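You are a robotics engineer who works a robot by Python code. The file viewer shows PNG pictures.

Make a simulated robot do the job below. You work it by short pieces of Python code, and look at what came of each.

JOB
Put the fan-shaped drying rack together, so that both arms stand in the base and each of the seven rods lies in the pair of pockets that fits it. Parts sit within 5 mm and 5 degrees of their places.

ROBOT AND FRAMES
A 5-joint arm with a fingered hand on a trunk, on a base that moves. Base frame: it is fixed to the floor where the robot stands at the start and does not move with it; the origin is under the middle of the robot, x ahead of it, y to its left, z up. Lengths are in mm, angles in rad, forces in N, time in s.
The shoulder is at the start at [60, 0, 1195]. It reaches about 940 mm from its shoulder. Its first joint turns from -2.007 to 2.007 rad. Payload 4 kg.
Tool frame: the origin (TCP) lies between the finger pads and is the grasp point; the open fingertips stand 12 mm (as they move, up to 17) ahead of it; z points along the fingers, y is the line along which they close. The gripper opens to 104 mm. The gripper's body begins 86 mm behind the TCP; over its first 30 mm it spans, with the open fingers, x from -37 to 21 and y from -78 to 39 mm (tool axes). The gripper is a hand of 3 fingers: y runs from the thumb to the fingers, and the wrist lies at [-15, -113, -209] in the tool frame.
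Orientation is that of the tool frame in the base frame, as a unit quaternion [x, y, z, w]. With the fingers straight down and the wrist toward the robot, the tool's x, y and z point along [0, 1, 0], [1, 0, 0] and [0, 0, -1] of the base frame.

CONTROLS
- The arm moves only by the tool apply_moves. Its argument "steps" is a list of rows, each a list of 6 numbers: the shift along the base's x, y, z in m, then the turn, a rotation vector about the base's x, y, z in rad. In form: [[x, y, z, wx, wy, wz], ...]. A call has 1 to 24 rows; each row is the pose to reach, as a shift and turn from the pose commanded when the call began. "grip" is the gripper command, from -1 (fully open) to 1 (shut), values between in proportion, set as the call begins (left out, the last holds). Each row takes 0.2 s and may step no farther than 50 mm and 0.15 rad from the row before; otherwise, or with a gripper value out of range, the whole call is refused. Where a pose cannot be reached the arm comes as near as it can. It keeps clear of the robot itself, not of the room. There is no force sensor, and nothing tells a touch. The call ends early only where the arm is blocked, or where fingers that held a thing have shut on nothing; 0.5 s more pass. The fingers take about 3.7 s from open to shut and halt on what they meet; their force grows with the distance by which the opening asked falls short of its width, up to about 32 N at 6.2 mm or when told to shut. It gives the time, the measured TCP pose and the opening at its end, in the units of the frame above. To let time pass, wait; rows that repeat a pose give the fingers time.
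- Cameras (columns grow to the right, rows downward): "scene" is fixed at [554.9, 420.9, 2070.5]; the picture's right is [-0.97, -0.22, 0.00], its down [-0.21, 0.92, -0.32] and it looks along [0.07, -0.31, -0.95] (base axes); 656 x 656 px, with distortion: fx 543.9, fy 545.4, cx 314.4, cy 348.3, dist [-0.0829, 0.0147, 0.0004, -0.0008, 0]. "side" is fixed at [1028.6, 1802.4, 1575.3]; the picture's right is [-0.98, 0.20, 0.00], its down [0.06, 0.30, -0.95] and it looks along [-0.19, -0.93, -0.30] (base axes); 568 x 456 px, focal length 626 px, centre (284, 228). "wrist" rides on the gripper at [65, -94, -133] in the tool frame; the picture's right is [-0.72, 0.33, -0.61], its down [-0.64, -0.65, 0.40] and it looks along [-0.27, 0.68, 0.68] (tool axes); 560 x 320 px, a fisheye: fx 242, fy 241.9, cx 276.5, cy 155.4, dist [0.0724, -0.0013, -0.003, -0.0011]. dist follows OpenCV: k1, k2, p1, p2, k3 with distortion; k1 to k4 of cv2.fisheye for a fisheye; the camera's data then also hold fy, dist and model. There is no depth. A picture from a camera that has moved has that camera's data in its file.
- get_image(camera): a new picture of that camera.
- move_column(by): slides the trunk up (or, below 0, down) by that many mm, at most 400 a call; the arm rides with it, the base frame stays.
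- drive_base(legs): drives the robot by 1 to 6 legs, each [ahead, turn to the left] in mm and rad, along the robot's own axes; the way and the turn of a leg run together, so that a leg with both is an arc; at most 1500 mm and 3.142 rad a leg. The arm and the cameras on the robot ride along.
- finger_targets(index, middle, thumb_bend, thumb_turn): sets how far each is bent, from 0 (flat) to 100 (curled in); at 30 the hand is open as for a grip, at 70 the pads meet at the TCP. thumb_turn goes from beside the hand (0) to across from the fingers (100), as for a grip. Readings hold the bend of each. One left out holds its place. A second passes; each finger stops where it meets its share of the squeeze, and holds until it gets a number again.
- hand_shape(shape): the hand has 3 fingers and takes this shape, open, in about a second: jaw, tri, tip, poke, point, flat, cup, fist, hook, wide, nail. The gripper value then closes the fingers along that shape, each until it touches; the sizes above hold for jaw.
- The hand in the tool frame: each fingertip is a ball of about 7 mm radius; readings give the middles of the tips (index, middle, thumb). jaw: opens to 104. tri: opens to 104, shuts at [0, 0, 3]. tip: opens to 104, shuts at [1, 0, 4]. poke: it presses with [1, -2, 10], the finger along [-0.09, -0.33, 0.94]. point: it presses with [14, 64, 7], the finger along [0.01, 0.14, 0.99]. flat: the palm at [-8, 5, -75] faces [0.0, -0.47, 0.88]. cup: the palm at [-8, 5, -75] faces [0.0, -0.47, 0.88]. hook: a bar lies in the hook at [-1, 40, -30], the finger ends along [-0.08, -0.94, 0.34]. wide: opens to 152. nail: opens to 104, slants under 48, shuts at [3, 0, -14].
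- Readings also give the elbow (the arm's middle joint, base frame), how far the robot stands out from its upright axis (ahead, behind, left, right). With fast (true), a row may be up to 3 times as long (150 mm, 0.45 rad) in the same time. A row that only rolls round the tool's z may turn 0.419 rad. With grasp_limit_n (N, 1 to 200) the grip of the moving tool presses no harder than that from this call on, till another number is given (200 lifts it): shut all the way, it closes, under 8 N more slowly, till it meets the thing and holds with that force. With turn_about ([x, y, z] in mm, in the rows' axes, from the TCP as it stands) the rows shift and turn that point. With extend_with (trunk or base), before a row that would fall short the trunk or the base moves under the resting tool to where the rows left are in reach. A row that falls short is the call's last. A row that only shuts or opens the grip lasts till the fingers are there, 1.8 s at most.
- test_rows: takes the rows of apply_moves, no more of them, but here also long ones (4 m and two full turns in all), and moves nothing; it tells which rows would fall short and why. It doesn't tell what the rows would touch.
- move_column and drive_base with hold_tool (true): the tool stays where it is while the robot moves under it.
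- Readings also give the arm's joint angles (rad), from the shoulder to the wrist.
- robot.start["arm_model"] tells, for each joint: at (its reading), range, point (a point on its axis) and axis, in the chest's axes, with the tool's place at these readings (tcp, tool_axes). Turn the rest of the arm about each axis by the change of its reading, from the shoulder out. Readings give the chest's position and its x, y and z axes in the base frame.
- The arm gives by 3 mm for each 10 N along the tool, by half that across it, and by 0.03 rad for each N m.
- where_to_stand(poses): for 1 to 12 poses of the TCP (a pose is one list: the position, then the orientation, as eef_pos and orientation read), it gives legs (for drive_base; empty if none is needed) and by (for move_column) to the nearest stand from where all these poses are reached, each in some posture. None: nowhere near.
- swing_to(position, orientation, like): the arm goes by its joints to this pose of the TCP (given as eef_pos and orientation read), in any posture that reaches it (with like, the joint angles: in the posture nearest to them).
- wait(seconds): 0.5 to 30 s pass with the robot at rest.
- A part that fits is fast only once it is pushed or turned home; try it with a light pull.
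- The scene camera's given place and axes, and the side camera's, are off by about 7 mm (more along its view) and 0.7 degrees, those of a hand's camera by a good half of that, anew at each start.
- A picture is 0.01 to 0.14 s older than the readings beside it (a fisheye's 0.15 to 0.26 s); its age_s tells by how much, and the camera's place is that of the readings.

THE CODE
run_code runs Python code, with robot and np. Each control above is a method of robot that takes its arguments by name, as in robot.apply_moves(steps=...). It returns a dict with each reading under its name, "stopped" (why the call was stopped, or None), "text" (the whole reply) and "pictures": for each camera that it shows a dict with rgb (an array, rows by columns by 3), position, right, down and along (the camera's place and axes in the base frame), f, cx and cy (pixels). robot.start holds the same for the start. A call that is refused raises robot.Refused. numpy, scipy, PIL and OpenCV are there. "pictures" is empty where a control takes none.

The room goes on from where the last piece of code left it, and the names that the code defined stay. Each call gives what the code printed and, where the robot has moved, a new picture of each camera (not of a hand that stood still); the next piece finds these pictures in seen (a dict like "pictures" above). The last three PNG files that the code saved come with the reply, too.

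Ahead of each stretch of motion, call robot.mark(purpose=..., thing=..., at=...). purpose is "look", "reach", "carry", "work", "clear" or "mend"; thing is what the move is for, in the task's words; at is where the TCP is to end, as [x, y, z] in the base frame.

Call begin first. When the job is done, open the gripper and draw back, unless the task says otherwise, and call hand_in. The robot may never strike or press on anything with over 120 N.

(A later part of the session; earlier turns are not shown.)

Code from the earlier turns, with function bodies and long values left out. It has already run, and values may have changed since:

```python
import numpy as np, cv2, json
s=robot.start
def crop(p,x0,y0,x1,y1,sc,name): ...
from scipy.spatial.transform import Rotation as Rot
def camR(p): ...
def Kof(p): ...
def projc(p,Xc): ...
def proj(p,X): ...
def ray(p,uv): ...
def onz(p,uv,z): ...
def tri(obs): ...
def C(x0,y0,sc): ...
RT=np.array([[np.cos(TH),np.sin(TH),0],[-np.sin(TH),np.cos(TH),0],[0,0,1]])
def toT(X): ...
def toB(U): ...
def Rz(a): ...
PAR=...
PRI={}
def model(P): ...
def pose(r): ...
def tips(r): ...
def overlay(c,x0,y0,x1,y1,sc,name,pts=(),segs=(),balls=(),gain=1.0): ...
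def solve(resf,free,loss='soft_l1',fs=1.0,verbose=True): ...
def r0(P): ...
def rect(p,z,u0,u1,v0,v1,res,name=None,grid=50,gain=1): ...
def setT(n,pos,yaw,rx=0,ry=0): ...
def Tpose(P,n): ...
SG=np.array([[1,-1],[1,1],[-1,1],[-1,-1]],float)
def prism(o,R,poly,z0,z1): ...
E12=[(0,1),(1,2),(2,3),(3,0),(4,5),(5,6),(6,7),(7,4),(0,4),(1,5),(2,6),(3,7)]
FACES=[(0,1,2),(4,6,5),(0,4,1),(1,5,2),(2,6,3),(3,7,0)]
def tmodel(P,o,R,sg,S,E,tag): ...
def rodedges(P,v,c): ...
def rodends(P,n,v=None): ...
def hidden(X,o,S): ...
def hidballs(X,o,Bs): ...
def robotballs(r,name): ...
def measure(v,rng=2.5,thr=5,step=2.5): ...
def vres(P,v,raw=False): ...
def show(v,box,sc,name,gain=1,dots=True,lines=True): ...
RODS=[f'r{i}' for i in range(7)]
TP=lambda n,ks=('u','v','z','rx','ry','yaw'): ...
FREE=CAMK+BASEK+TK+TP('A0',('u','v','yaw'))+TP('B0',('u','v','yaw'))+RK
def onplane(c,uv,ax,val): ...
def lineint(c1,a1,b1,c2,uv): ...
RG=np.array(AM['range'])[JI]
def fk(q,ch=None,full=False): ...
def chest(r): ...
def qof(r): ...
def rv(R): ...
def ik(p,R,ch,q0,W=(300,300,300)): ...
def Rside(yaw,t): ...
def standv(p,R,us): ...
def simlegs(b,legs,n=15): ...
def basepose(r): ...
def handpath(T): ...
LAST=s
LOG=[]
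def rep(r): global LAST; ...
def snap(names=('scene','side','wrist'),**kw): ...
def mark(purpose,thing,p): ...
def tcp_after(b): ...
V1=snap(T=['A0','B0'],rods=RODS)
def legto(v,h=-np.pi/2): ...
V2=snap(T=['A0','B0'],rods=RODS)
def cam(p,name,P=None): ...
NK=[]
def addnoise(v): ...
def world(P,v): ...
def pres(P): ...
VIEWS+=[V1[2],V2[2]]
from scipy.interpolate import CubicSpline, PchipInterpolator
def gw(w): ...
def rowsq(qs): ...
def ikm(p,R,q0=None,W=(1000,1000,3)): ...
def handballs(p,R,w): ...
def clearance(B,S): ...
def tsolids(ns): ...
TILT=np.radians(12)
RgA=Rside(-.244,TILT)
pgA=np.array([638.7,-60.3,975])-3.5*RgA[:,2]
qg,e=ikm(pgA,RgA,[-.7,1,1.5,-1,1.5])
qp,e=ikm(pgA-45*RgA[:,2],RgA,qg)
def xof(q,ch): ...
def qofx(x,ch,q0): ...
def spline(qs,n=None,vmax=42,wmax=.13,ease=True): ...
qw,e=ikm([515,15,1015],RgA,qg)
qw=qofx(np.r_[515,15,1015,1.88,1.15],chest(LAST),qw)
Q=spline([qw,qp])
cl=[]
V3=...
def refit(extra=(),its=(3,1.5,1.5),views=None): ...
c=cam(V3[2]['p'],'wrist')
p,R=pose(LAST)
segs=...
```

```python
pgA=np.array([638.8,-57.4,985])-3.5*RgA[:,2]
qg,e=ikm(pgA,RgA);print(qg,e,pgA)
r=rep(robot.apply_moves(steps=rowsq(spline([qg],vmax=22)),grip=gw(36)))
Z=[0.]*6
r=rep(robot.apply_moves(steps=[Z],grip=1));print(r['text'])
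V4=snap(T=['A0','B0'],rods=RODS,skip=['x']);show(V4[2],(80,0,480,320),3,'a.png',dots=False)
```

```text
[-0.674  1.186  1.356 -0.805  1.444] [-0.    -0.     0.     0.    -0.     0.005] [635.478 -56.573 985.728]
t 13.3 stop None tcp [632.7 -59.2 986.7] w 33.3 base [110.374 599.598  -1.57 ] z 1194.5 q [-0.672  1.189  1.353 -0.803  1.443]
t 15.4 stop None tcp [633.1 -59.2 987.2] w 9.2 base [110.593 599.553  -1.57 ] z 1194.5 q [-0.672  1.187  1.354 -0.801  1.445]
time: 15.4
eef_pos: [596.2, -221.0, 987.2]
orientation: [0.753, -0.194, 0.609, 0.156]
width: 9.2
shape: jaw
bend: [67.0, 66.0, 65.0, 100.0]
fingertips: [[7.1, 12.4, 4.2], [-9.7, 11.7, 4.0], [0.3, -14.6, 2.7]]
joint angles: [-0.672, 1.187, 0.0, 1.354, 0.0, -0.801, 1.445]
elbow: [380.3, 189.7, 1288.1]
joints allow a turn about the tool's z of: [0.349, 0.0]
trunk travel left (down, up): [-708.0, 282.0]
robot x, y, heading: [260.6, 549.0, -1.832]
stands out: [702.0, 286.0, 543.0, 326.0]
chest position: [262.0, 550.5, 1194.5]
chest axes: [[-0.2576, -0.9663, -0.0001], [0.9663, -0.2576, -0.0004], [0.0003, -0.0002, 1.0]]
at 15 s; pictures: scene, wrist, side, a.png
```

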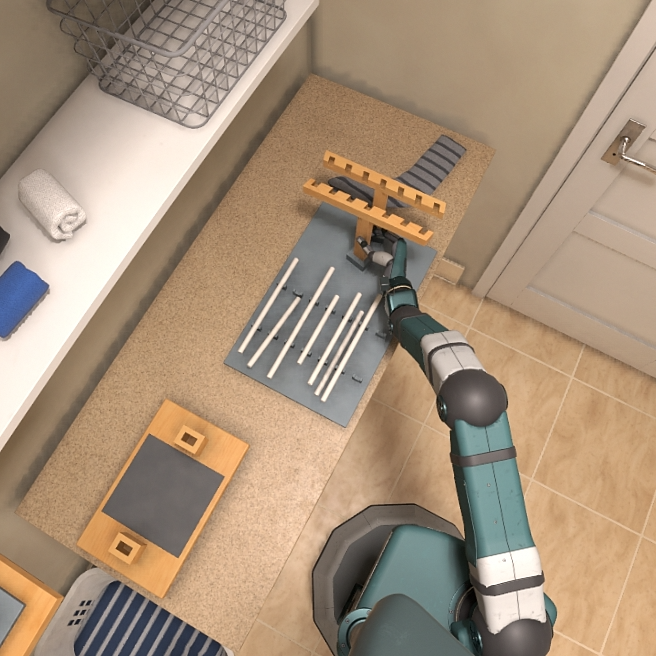

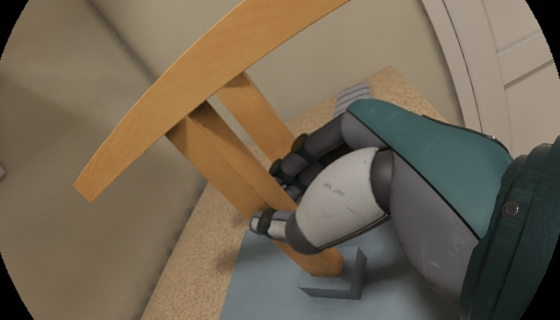

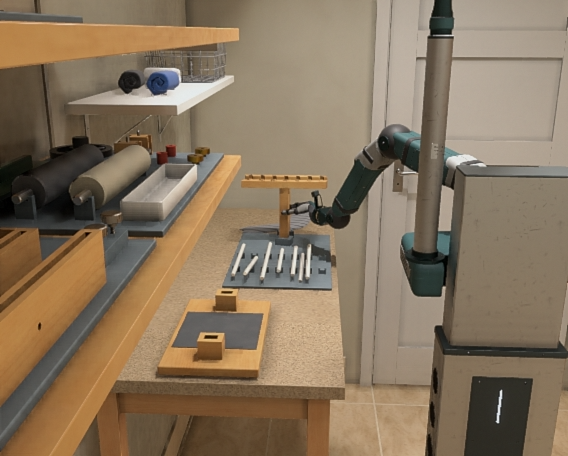

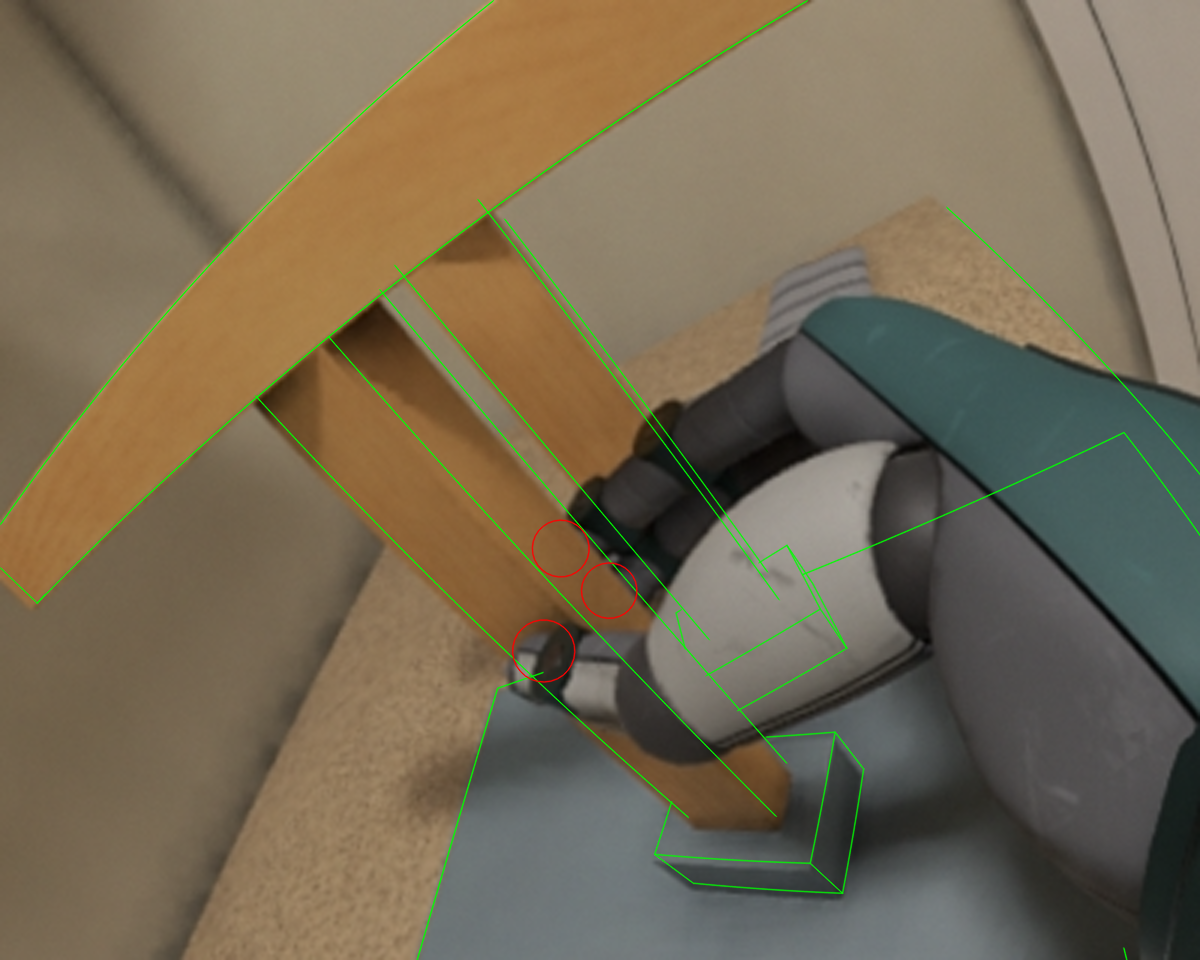

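```python
for r in [s]+LOG:
    p,R=pose(r);a=fk(qof(r),chest(r));print(r['time'],(p-a[0]).round(1),(1000*rv(R@a[1].T)).round(1))
setT('A1',*[Tpose(PAR,'A0')[0]],PAR['A0yaw']);V4[2]['T']=['A1','B0']
addnoise(V4[2]);VIEWS.append(V4[2])
for k in NK:
    PRI[k]=(0,.6 if int(k[-1])<3 else .001)
PRI['sl']=(.25,.001)
FREE+=TP('A1',('u','v','rx','ry','yaw'))
refit()
```

```text
0.0 [ 0.2  0.9 -0.8] [-0.8 -1.  -3.3]
5.7 [ 0.9 -0.6 -0.2] [1.  1.8 1. ]
8.6 [0.1 0.1 0.4] [-0.5 -0.7  1.3]
12.0 [ 0.6 -0.1 -0.9] [-1.6 -1.5  1.1]
13.3 [-1.3 -1.3  1.1] [ 0.9  0.  -0.4]
15.4 [-1.1 -1.2  1. ] [-1.1  0.8 -0.1]
rms 0.51 4378 scene0=5.30(1.5) scene1=-11.50(1.7) scene2=3.11(1.8) scene3=0.006257(0.0012) scene4=0.01269(0.0011) scene5=0.004114(0.0014) side0=4.89(3.1) side1=-0.5692(1.6) side2=-1.05(3.6) side3=-0.003337(0.0007) side4=0.0001022(0.0014) side5=0.003004(0.001) wrist0=1.72(0.57) wrist1=0.4743(0.57) wrist2=2.79(1.1) wrist3=-0.002472(0.0012) wrist4=0.01106(0.0011) wrist5=0.0005644(0.0012) bu=754.84(1.4) bv=641.89(1.1) byaw=0.003434(0.0015) bW=108.82(0.28) bL=179.22(0.38) bz=882.11(1.1) tz=858.00(1.1) gW=98.20(0.23) gL=95.39(0.22) gdz=2.99(0.21) sv=125.35(0.27) sW=26.94(0.11) sL=21.00(0.11) sz=929.03(1) hW=15.17(0.17) hL=9.25(0.13) mu=638.64(0.77) mv=78.04(0.89) myaw=-0.0007882(0.0014) mW=160.10(0.34) mL=250.86(0.53) mz=867.89(1.1) gu0=460.92(0.54) gv1=839.31(1.6) gyaw=0.00303(0.0014) pW=15.11(0.077) pL=9.07(0.082) H=227.10(0.82) cW=137.94(0.33) cL=13.07(0.07) ct=23.85(0.11) co=-0.4343(0.23) sl=0.2501(0.00099) kW=6.33(0.083) kp=39.99(0.093) ke=2.39(0.26) oW=26.85(0.15) oL=20.96(0.22) oz=892.26(1) oAu=638.73(0.71) oAv=-58.29(1.1) oAyaw=-0.2452(0.0037) oBu=638.90(0.7) oBv=-138.25(1.2) oByaw=0.2542(0.015) A0u=639.96(0.7) A0v=-59.87(1.1) A0yaw=-0.2401(0.002) B0u=639.82(0.77) B0v=-139.86(1.3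) B0yaw=0.2501(0.0023) r0u=638.41(0.82) r0z=889.52(1.1) r0a=-0.0004484(0.0022) r1u=725.41(1) r1z=889.45(1.1) r1a=0.06136(0.0044) r2u=570.99(0.75) r2z=875.53(1.3) r2a=0.002384(0.002) r3u=594.27(0.76) r3z=889.57(1.2) r3a=-0.0004698(0.0018) r4u=770.40(1) r4z=889.86(1.1) r4a=-0.0002753(0.002) r5u=550.44(0.7) r5z=888.71(1.2) r5a=0.0002895(0.0017) r6u=682.12(0.89) r6z=889.84(1.1) r6a=-0.0004819(0.0017) r1b=0.1211(0.0076) rr=5.29(0.032) A0rx=-0.005716(0.0026) A0ry=-0.004917(0.0012) B0rx=-0.002787(0.0031) B0ry=-0.003913(0.002) A1u=640.38(0.82) A1v=-60.48(1.4) A1rx=-0.003591(0.0043) A1ry=-0.008031(0.0015) A1yaw=-0.2268(0.0035) n1_0=0.1484(0.62) n1_1=-0.01812(0.59) n1_2=0.06582(0.55) n1_3=0.0002331(0.00092) n1_4=-0.0001257(0.00094) n1_5=-0.00075(0.00098) n2_0=0.01089(0.54) n2_1=1.24(1.3) n2_2=-0.1556(0.59) n2_3=0.0004759(0.0011) n2_4=8.454e-05(0.00096) n2_5=0.0003737(0.00088) n3_0=-0.207(0.55) n3_1=2.06(1.1) n3_2=0.92(0.71) n3_3=0.0002253(0.0009) n3_4=-0.001463(0.0012) n3_5=0.0005615(0.00086) n4_0=0.2535(0.47) n4_1=-0.9969(1.1) n4_2=-0.4029(0.48) n4_3=0.000952(0.0013) n4_4=0.000196(0.00081) n4_5=0.0002339(0.00096) n5_0=-0.1853(0.48) n5_1=-1.18(1.1) n5_2=-0.1247(0.48) n5_3=-0.0003533(0.001) n5_4=0.0007204(0.00097) n5_5=-6.43e-05(0.00096)
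[1598, 631, 252, 94, 1093, 332, 252] [0.21, 0.29, 0.25, 0.33, 0.28, 0.24, 0.26]
at 15 s; pictures: none, as the robot has not moved
```

```python
def shift(ds,**kw):
    return rep(robot.apply_moves(steps=[[float(x) for x in np.r_[toB(d[:3])/1000,toB(d[3:]) if len(d)>3 else np.zeros(3)]] for d in ds],**kw))
def sock(i,P=None,n=None):
    P=P or PAR;n=n or 'b';return np.array([P[n+'u'],P[n+'v'],P['sz']])+Rz(P[n+'yaw'])@[0,(2*i-3)*P['sv'],0]
mark('carry','first arm',sock(2)+[-5,0,73])
r=shift([[0,0,z] for z in(3,9,17,27,42,60,74,80)])
V5=snap(T=['Ah1','B0'],rods=RODS,skip=['x'],R0=Rside(0,TILT))
def tohand(n,nh,r,R0):
    o,R=Tpose(PAR,n);p,Rt=pose(r);M=R0@Rt.T;o=M@(o-p);R=M@R;yaw=np.arctan2(R[1,0],R[0,0]);t=rv(R@Rz(-yaw));setT(nh,o,yaw,t[0],t[1])
tohand('A1','Ah1',V4[2]['r'],Rside(0,TILT));print({k:round(PAR[k],4) for k in TP('Ah1')})
show(V5[2],(80,0,480,320),3,'a.png',dots=False);crop(V5[2]['p'],280,220,400,320,8,'b.png');show(V5[1],(220,130,360,260),7,'c.png',dots=False)
```

```text
t 17.4 stop None tcp [ 634.1  -58.1 1066.5] w 9.0 base [110.548 599.334  -1.57 ] z 1194.5 q [-0.672  1.002  1.449 -0.709  1.445]
{'Ah1u': 7.5937, 'Ah1v': 0.2951, 'Ah1z': -122.1887, 'Ah1rx': -0.0029, 'Ah1ry': -0.0102, 'Ah1yaw': 0.0147}
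at 17 s; pictures: scene, wrist, side, a.png, b.png, c.png
```

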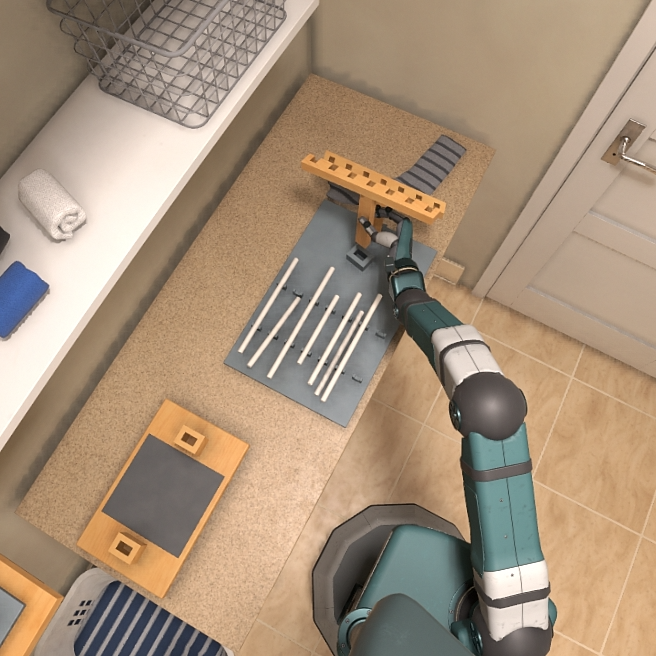

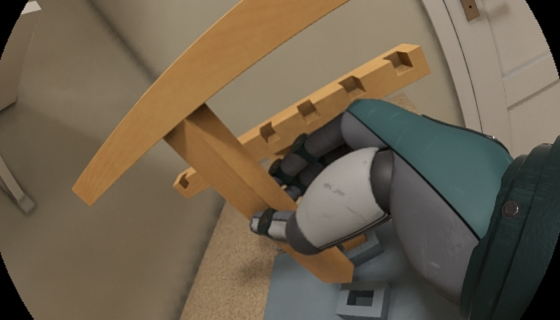

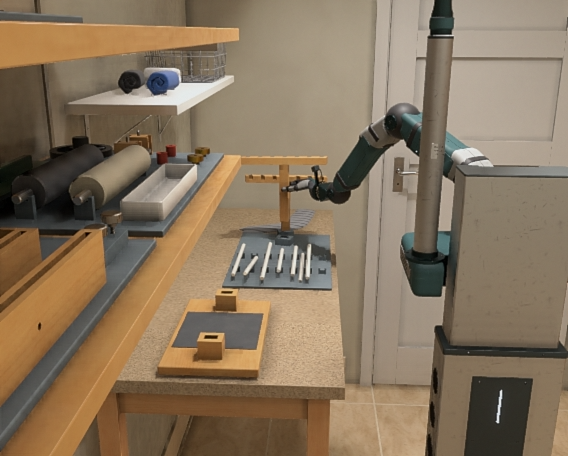

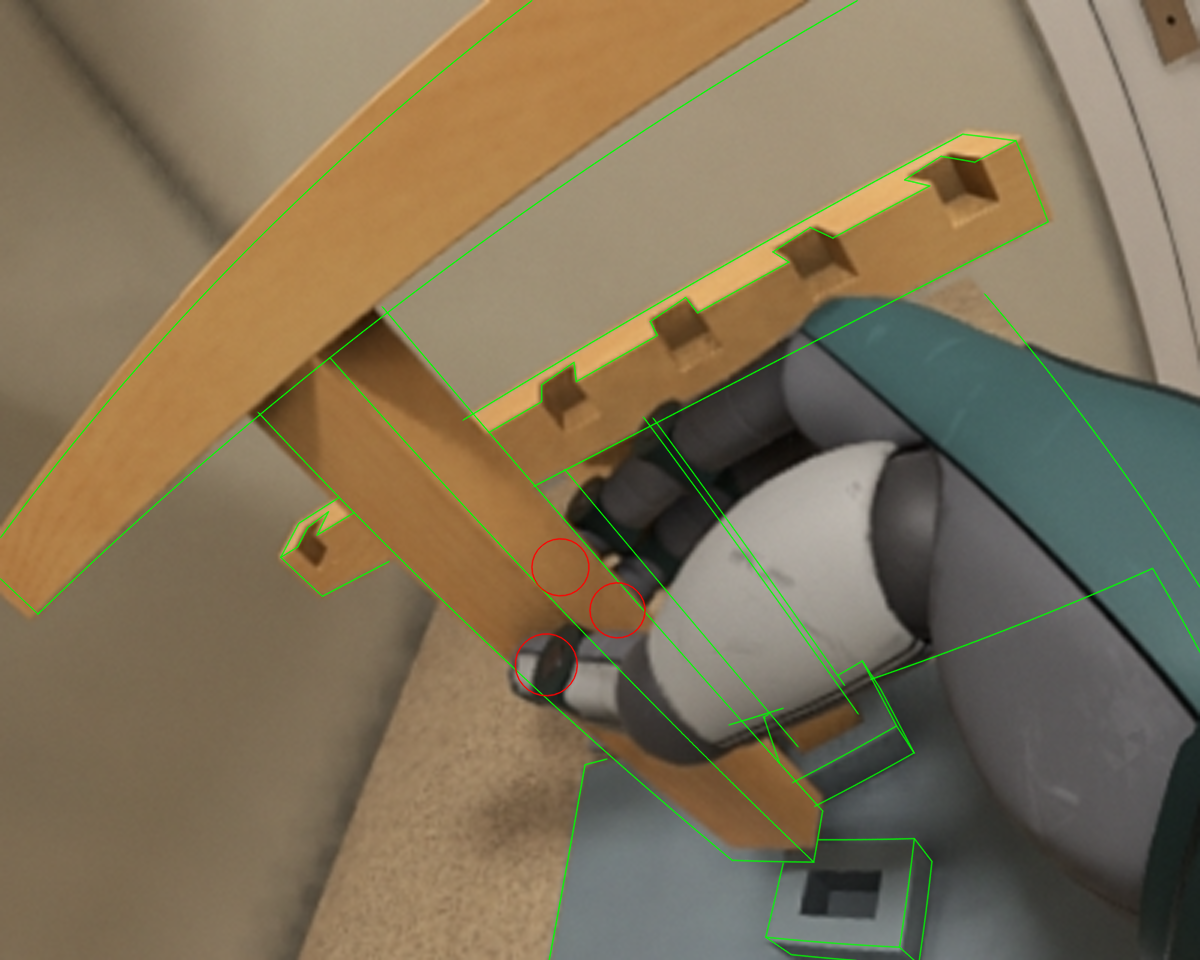

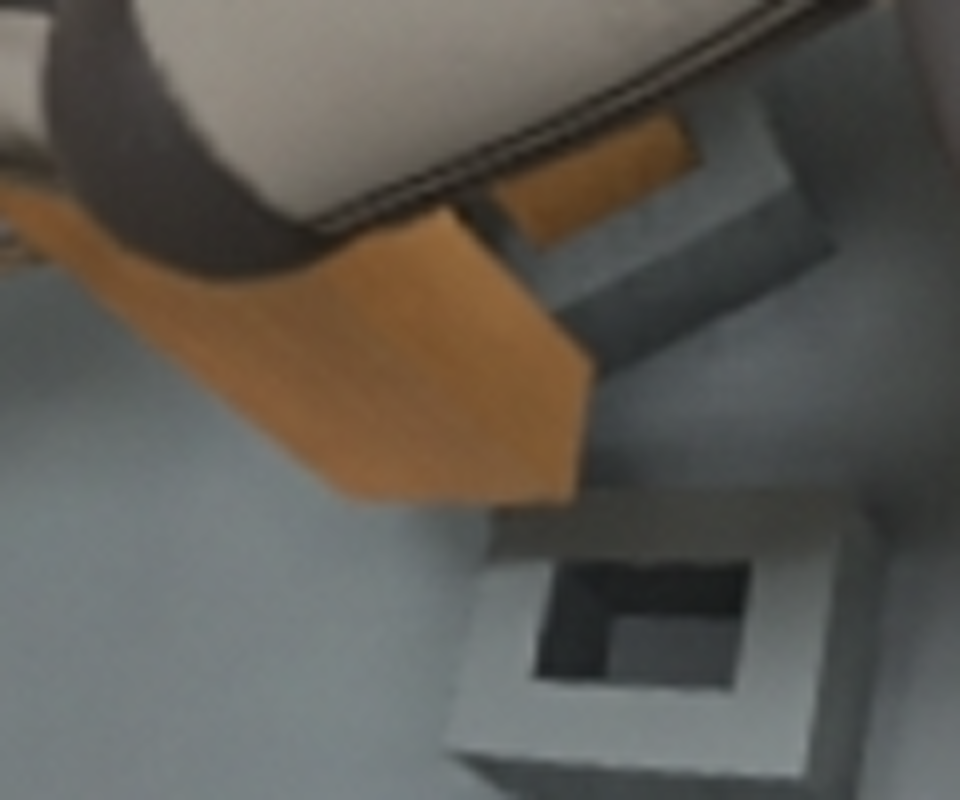

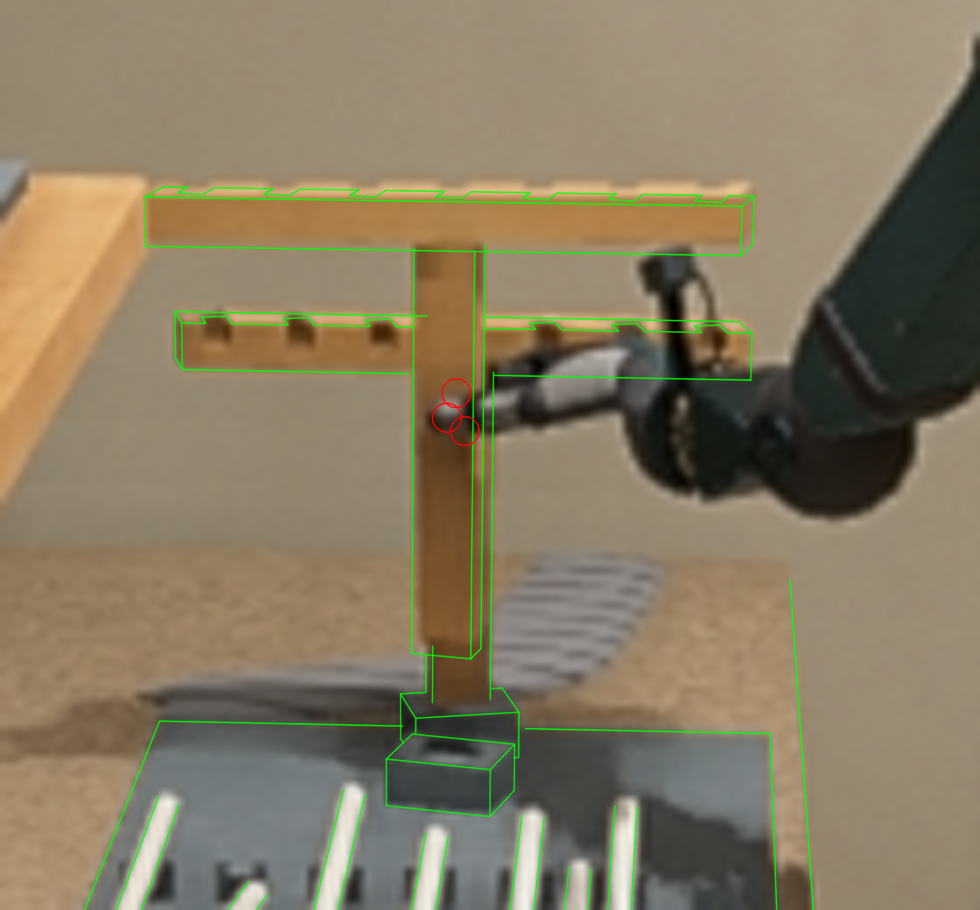

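```python
for v in (VIEWS[2],V1[2],V2[2],V3[2],V4[2],V5[2]):
    p,R=pose(v['r']);a=fk(qof(v['r']),chest(v['r']));cp=toT(v['p']['position']);cR=camR(v['p'])@RT.T
    print(v['r']['time'],p,R.T@(cp-p),rv(cR@R).round(4)*1000,'| fk',a[1].T@(cp-a[0]),rv(cR@a[1]).round(4)*1000,v['p']['age_s'])
print(V5[2]['r']['text'])
crop(V5[1]['p'],265,205,305,250,22,'a.png');crop(V5[0]['p'],335,215,395,275,16,'b.png')
```

```text
0.0 [ 374.654  409.211 1202.4  ] [  64.933  -95.882 -133.6  ] [  674.1  -836.8 -2343.6] | fk [  65.857  -94.834 -132.698] [  677.5  -835.8 -2345.9] 0.233
5.7 [ 350.222 -350.395 1201.8  ] [  63.46   -95.791 -132.294] [  679.   -839.8 -2345.7] | fk [  63.965  -94.682 -132.177] [  678.8  -837.3 -2344.8] 0.238
8.6 [ 409.112  133.019 1202.9  ] [  64.253  -93.306 -132.205] [  681.2  -834.  -2345. ] | fk [  64.275  -93.533 -132.507] [  680.4  -835.4 -2343.7] 0.233
12.0 [592.553 -47.764 983.8  ] [  65.714  -93.918 -133.539] [  683.2  -836.  -2344.3] | fk [  64.588  -93.982 -132.932] [  680.   -836.1 -2344.3] 0.222
15.4 [633.084 -59.162 987.2  ] [  62.912  -94.346 -131.079] [  676.3  -835.5 -2349.2] | fk [  63.675  -93.019 -132.016] [  676.3  -835.9 -2347.7] 0.227
17.4 [ 634.133  -58.052 1066.5  ] [  65.256  -93.679 -132.622] [  675.7  -836.1 -2348.1] | fk [  65.497  -94.35  -133.143] [  678.1  -835.7 -2346.2] 0.221
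time: 17.4
eef_pos: [597.5, -220.2, 1066.5]
orientation: [0.754, -0.195, 0.608, 0.155]
width: 9.0
shape: jaw
bend: [67.0, 66.0, 65.0, 100.0]
fingertips: [[7.0, 10.6, 4.3], [-12.3, 11.4, 4.3], [0.3, -14.6, 2.7]]
joint angles: [-0.672, 1.002, 0.0, 1.449, 0.0, -0.709, 1.445]
elbow: [370.6, 212.7, 1342.5]
joints allow a turn about the tool's z of: [0.349, 0.0]
trunk travel left (down, up): [-708.0, 282.0]
robot x, y, heading: [260.6, 548.9, -1.832]
stands out: [704.0, 286.0, 544.0, 326.0]
chest position: [261.9, 550.3, 1194.5]
chest axes: [[-0.2576, -0.9662, -0.0003], [0.9662, -0.2576, -0.0004], [0.0003, -0.0004, 1.0]]
at 17 s; pictures: a.png, b.png
```

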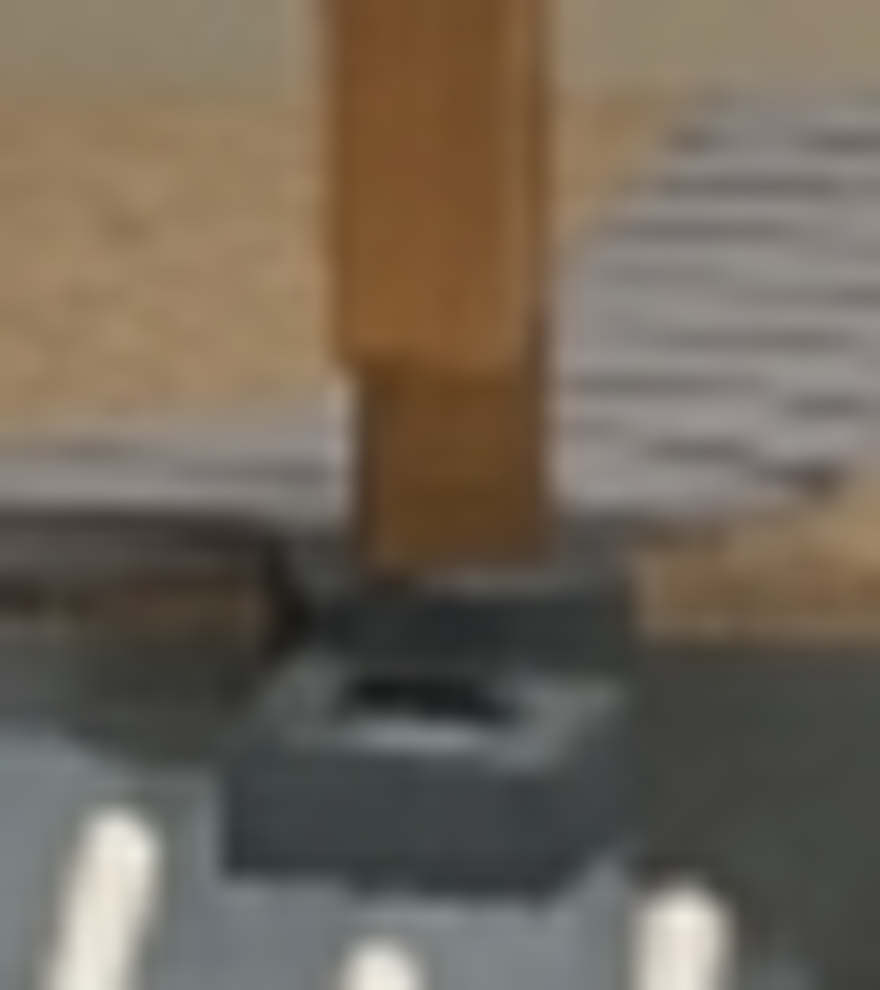

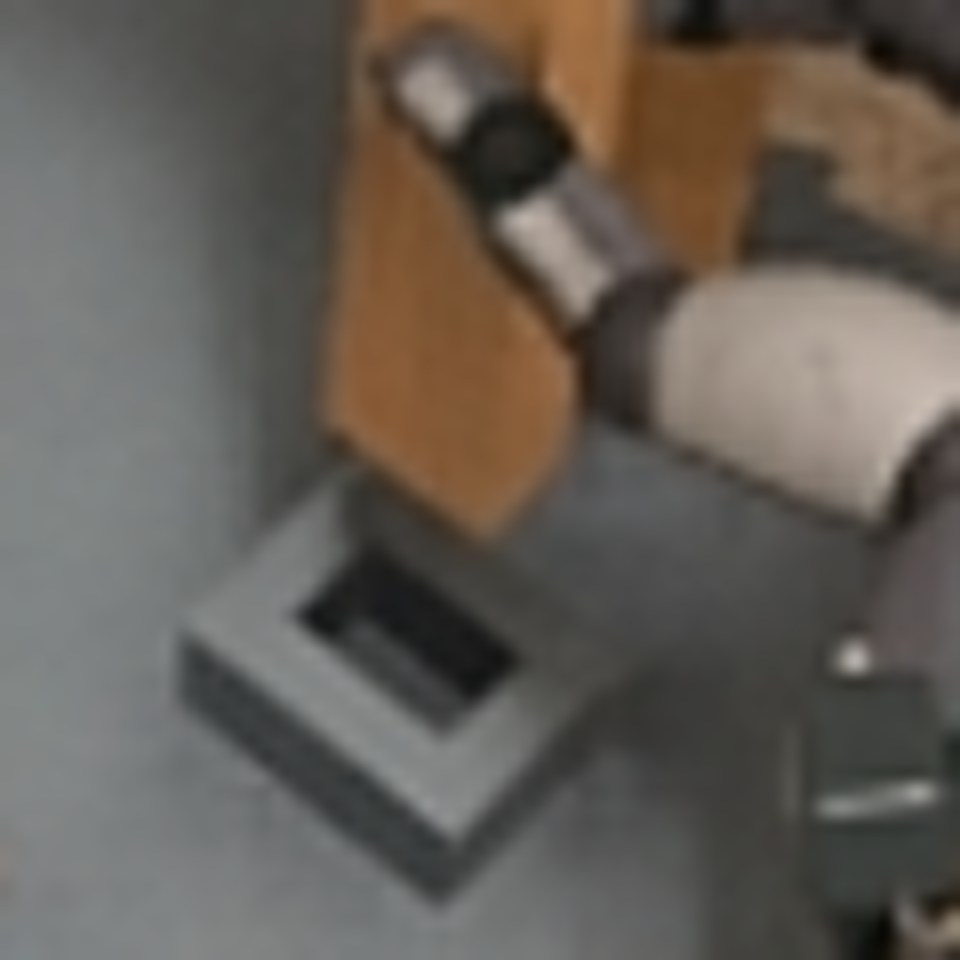

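```python
def posem(r): return toT(r['eef_pos']), RT@Rot.from_quat(r['orientation']).as_matrix()
def pose(r):
    if '_pose' not in r:
        a=fk(qof(r),chest(r));m=posem(r);r['_pose']=(a[0]+.15*(m[0]-a[0]),Rot.from_rotvec(.1*rv(m[1]@a[1].T)).as_matrix()@a[1])
    return r['_pose']
WV=[VIEWS[2],V1[2],V2[2],V3[2],V4[2],V5[2]]
HEp=np.mean([pose(v['r'])[1].T@(toT(v['p']['position'])-pose(v['r'])[0]) for v in WV],0)
HER=Rot.from_matrix([camR(v['p'])@RT.T@pose(v['r'])[1] for v in WV]).mean().as_matrix();print(HEp)
def fixcam(v):
    if v['n']!='wrist':return
    p,R=pose(v['r']);P_=v['p'];P_.setdefault('raw',{k:P_[k] for k in('position','right','down','along')})
    M=HER@R.T@RT;P_.update(position=toB(p+R@HEp),right=M[0],down=M[1],along=M[2],tcp=p)
for v in WV:fixcam(v)
_snap=snap
def snap(*a,**k):
    k.setdefault('skip',['x']);o=_snap(*a,**k)
    for v in o:fixcam(v)
    return o
# post foot at mat level
dz=PAR['mz']-PAR['A0z'];PAR['H']-=dz;PRI['H']=(224,5)
for n in('A0','B0','A1'):PAR[n+'z']+=dz;PRI[n+'z']=(PAR[n+'z'],10);FREE.append(n+'z')
def copyT(a,b,d=(0,0,0)):
    for k in('u','v','z','rx','ry','yaw'):PAR[b+k]=PAR[a+k]
    for k,x in zip('uvz',d):PAR[b+k]+=x
def moveT(a,b,r0_,r1_):
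    o,R=Tpose(PAR,a);p0,R0=pose(r0_);p1,R1=pose(r1_);M=R1@R0.T;o=p1+M@(o-p0);R=M@R
    yaw=np.arctan2(R[1,0],R[0,0]);t=rv(R@Rz(-yaw));setT(b,o,yaw+t[2],t[0],t[1])
moveT('A1','A2',V4[2]['r'],V5[2]['r'])
for v in V5:v['T']=['A2','B0']
addnoise(V5[2])
for k in NK: PRI[k]=(0,.5 if int(k[-1])<3 else .001)
for v in V5[:2]:v['skip']=['x','board','grey','sock','hole','mat','table','holder']+RODS
VIEWS+=V5;FREE+=TP('A2')
# tighter hand mask for the wrist camera
_rb=robotballs
def robotballs(r,name):
    if name!='wrist':return _rb(r,name)
    return []
def handpoly(r,c):
    t=proj(c,tips(r));m=np.zeros((320,560),np.uint8)
    cv2.fillPoly(m,[np.array([(345,104),(358,96),(385,98),(490,130),(515,155),(560,135),(560,320),(455,320),(418,285),(388,225),(325,260),(305,268),(285,255),(282,232),(300,195),(305,130)])],1)
    for a,b,w in((t[0],(310,135),26),(t[1],(320,155),26),(t[2]+[-3,5],(295,238),34)):
        cv2.line(m,tuple(int(x) for x in a),b,1,w)
    return cv2.dilate(m,np.ones((3,3),np.uint8))
_measure=measure
def measure(v,*a,**k):
    _measure(v,*a,**k)
    if v['n']=='wrist' and len(v['m']):
        m=handpoly(v['r'],cam(v['p'],'wrist'));q=v['m'][:,2:4].round().astype(int);ok=m[q[:,1],q[:,0]]==0
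        v['m']=v['m'][ok];v['tags']=[t for t,o in zip(v['tags'],ok) if o]
    return len(v['m'])
for v in WV:measure(v,4)
for v in V5[:2]:measure(v,2)
solve(lambda P:np.concatenate([vres(P,v) for v in VIEWS]),FREE+NK,verbose=False)
refit()
show(V5[2],(80,0,480,320),3,'a.png')
```

```text
[  64.611  -94.13  -132.575]
rms 0.59 5420 scene0=5.38(1.2) scene1=-9.77(1.5) scene2=7.81(1.4) scene3=0.004855(0.0011) scene4=0.0131(0.00096) scene5=0.002594(0.0011) side0=2.87(2.5) side1=-1.16(1.5) side2=6.83(3.1) side3=-0.003225(0.00067) side4=-0.0008101(0.0011) side5=0.002776(0.00092) wrist0=1.45(0.42) wrist1=0.2274(0.48) wrist2=3.43(0.83) wrist3=-0.001653(0.001) wrist4=0.01029(0.00096) wrist5=-0.0007622(0.001) bu=754.94(1.2) bv=640.10(0.86) byaw=0.002324(0.0012) bW=108.39(0.24) bL=178.36(0.32) bz=883.15(0.92) tz=859.05(0.95) gW=97.77(0.2) gL=94.92(0.19) gdz=2.95(0.21) sv=124.74(0.22) sW=26.83(0.11) sL=20.92(0.1) sz=929.81(0.87) hW=15.10(0.17) hL=9.21(0.13) mu=638.70(0.64) mv=79.16(0.67) myaw=-0.001098(0.0011) mW=159.42(0.28) mL=249.57(0.41) mz=868.99(0.88) gu0=461.77(0.45) gv1=837.18(1.4) gyaw=0.002144(0.001) pW=15.01(0.066) pL=9.06(0.063) H=224.62(0.72) cW=137.16(0.25) cL=13.01(0.056) ct=23.76(0.073) co=-0.3138(0.18) sl=0.25(0.00098) kW=6.37(0.051) kp=39.83(0.073) ke=2.40(0.2) oW=26.94(0.11) oL=20.86(0.11) oz=893.34(0.86) oAu=638.68(0.57) oAv=-56.73(0.78) oAyaw=-0.2486(0.003) oBu=638.44(0.57) oBv=-135.96(0.9) oByaw=0.2401(0.011) A0u=639.65(0.59) A0v=-57.98(0.85) A0yaw=-0.241(0.0018) B0u=638.98(0.55) B0v=-136.45(0.89) B0yaw=0.2463(0.0017) r0u=638.48(0.69) r0z=890.59(0.99) r0a=0.0007806(0.002) r1u=725.04(0.87) r1z=890.79(0.96) r1a=0.06011(0.0039) r2u=571.44(0.62) r2z=876.53(1.1) r2a=0.003315(0.0018) r3u=594.49(0.63) r3z=890.79(0.98) r3a=0.0009167(0.0016) r4u=769.83(0.88) r4z=891.18(0.99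) r4a=0.0009212(0.0017) r5u=550.98(0.58) r5z=889.35(1) r5a=0.001398(0.0014) r6u=681.99(0.74) r6z=891.00(0.96) r6a=0.0008487(0.0014) r1b=0.1271(0.0062) rr=5.25(0.03) A0rx=-0.004494(0.0021) A0ry=-0.006191(0.0012) B0rx=0.004935(0.002) B0ry=-0.002737(0.0011) A1u=639.79(0.67) A1v=-58.29(1) A1rx=-0.0006826(0.0029) A1ry=-0.006922(0.0013) A1yaw=-0.2276(0.0031) A0z=867.76(1.1) B0z=867.25(1.1) A1z=868.38(1.1) A2u=639.78(0.56) A2v=-62.60(0.88) A2z=948.40(1) A2rx=-0.01579(0.0018) A2ry=0.002476(0.0011) A2yaw=-0.2293(0.0018) n1_0=0.2374(0.57) n1_1=-0.07921(0.51) n1_2=-0.3194(0.53) n1_3=-0.0005001(0.00097) n1_4=0.000465(0.001) n1_5=0.0001878(0.00084) n2_0=-0.2265(0.5) n2_1=-0.0429(0.45) n2_2=0.02263(0.47) n2_3=-5.315e-05(0.00094) n2_4=0.0001161(0.00094) n2_5=0.0006837(0.00099) n3_0=0.11(0.45) n3_1=1.48(0.77) n3_2=0.2145(0.45) n3_3=0.0004163(0.00092) n3_4=-0.0007192(0.00086) n3_5=0.001992(0.0011) n4_0=-0.4461(0.39) n4_1=0.4761(0.43) n4_2=0.02563(0.35) n4_3=0.000499(0.001) n4_4=0.001071(0.00094) n4_5=-8.006e-06(0.00088) n5_0=-0.129(0.39) n5_1=-0.1703(0.41) n5_2=-0.1072(0.38) n5_3=5.881e-05(0.00093) n5_4=-0.0001594(0.00084) n5_5=-0.0004518(0.001) n6_0=0.4727(0.4) n6_1=-2.14(0.46) n6_2=0.108(0.32) n6_3=0.01114(0.0015) n6_4=-0.000556(0.00082) n6_5=-0.0004951(0.00096)
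[1601, 632, 357, 89, 1122, 375, 298, 276, 89, 446] [0.21, 0.3, 0.24, 0.28, 0.28, 0.27, 0.26, 0.22, 0.51, 0.33]
at 17 s; pictures: a.png
```

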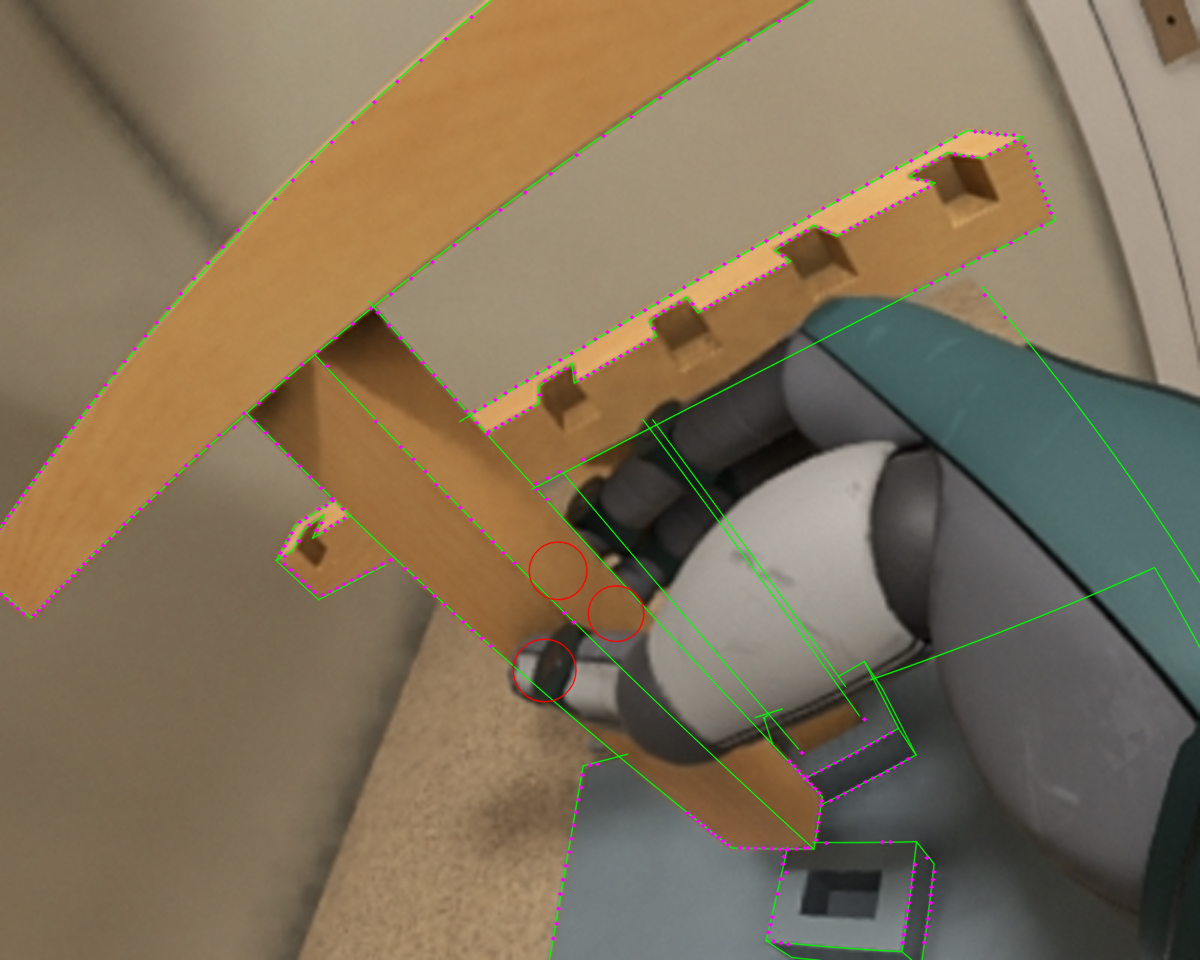

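```python
_w2=world
def world(P,v):
    S,E=_w2(P,v)
    for n in v.get('empty',''):
        V=prism(np.array([P['o'+n+'u'],P['o'+n+'v'],0]),Rz(P['o'+n+'yaw']),SG*[P['ohW'],P['ohL']],P['mz'],P['oz']);E+=[(V[a],V[b],'ohole') for a,b in E12[:4]]
    return S,E
PAR.update(ohW=15.5,ohL=9.5);PRI.update(ohW=(15.5,2),ohL=(9.5,2));FREE+=['ohW','ohL']
V5[2]['empty']='A'
for i in range(6):PAR[f'n6_{i}']=0.
keep=[v for v in VIEWS if v is not V5[2]]
solve(lambda P:np.concatenate([vres(P,v) for v in keep]),FREE+NK,verbose=False)
show(V5[2],(260,200,420,320),7,'a.png',dots=False,gain=1.3)
show(V5[2],(160,30,440,210),4,'b.png',dots=False)
show(V5[0],(290,130,460,290),6,'c.png',dots=False)
```

```text
at 17 s; pictures: a.png, b.png, c.png
```

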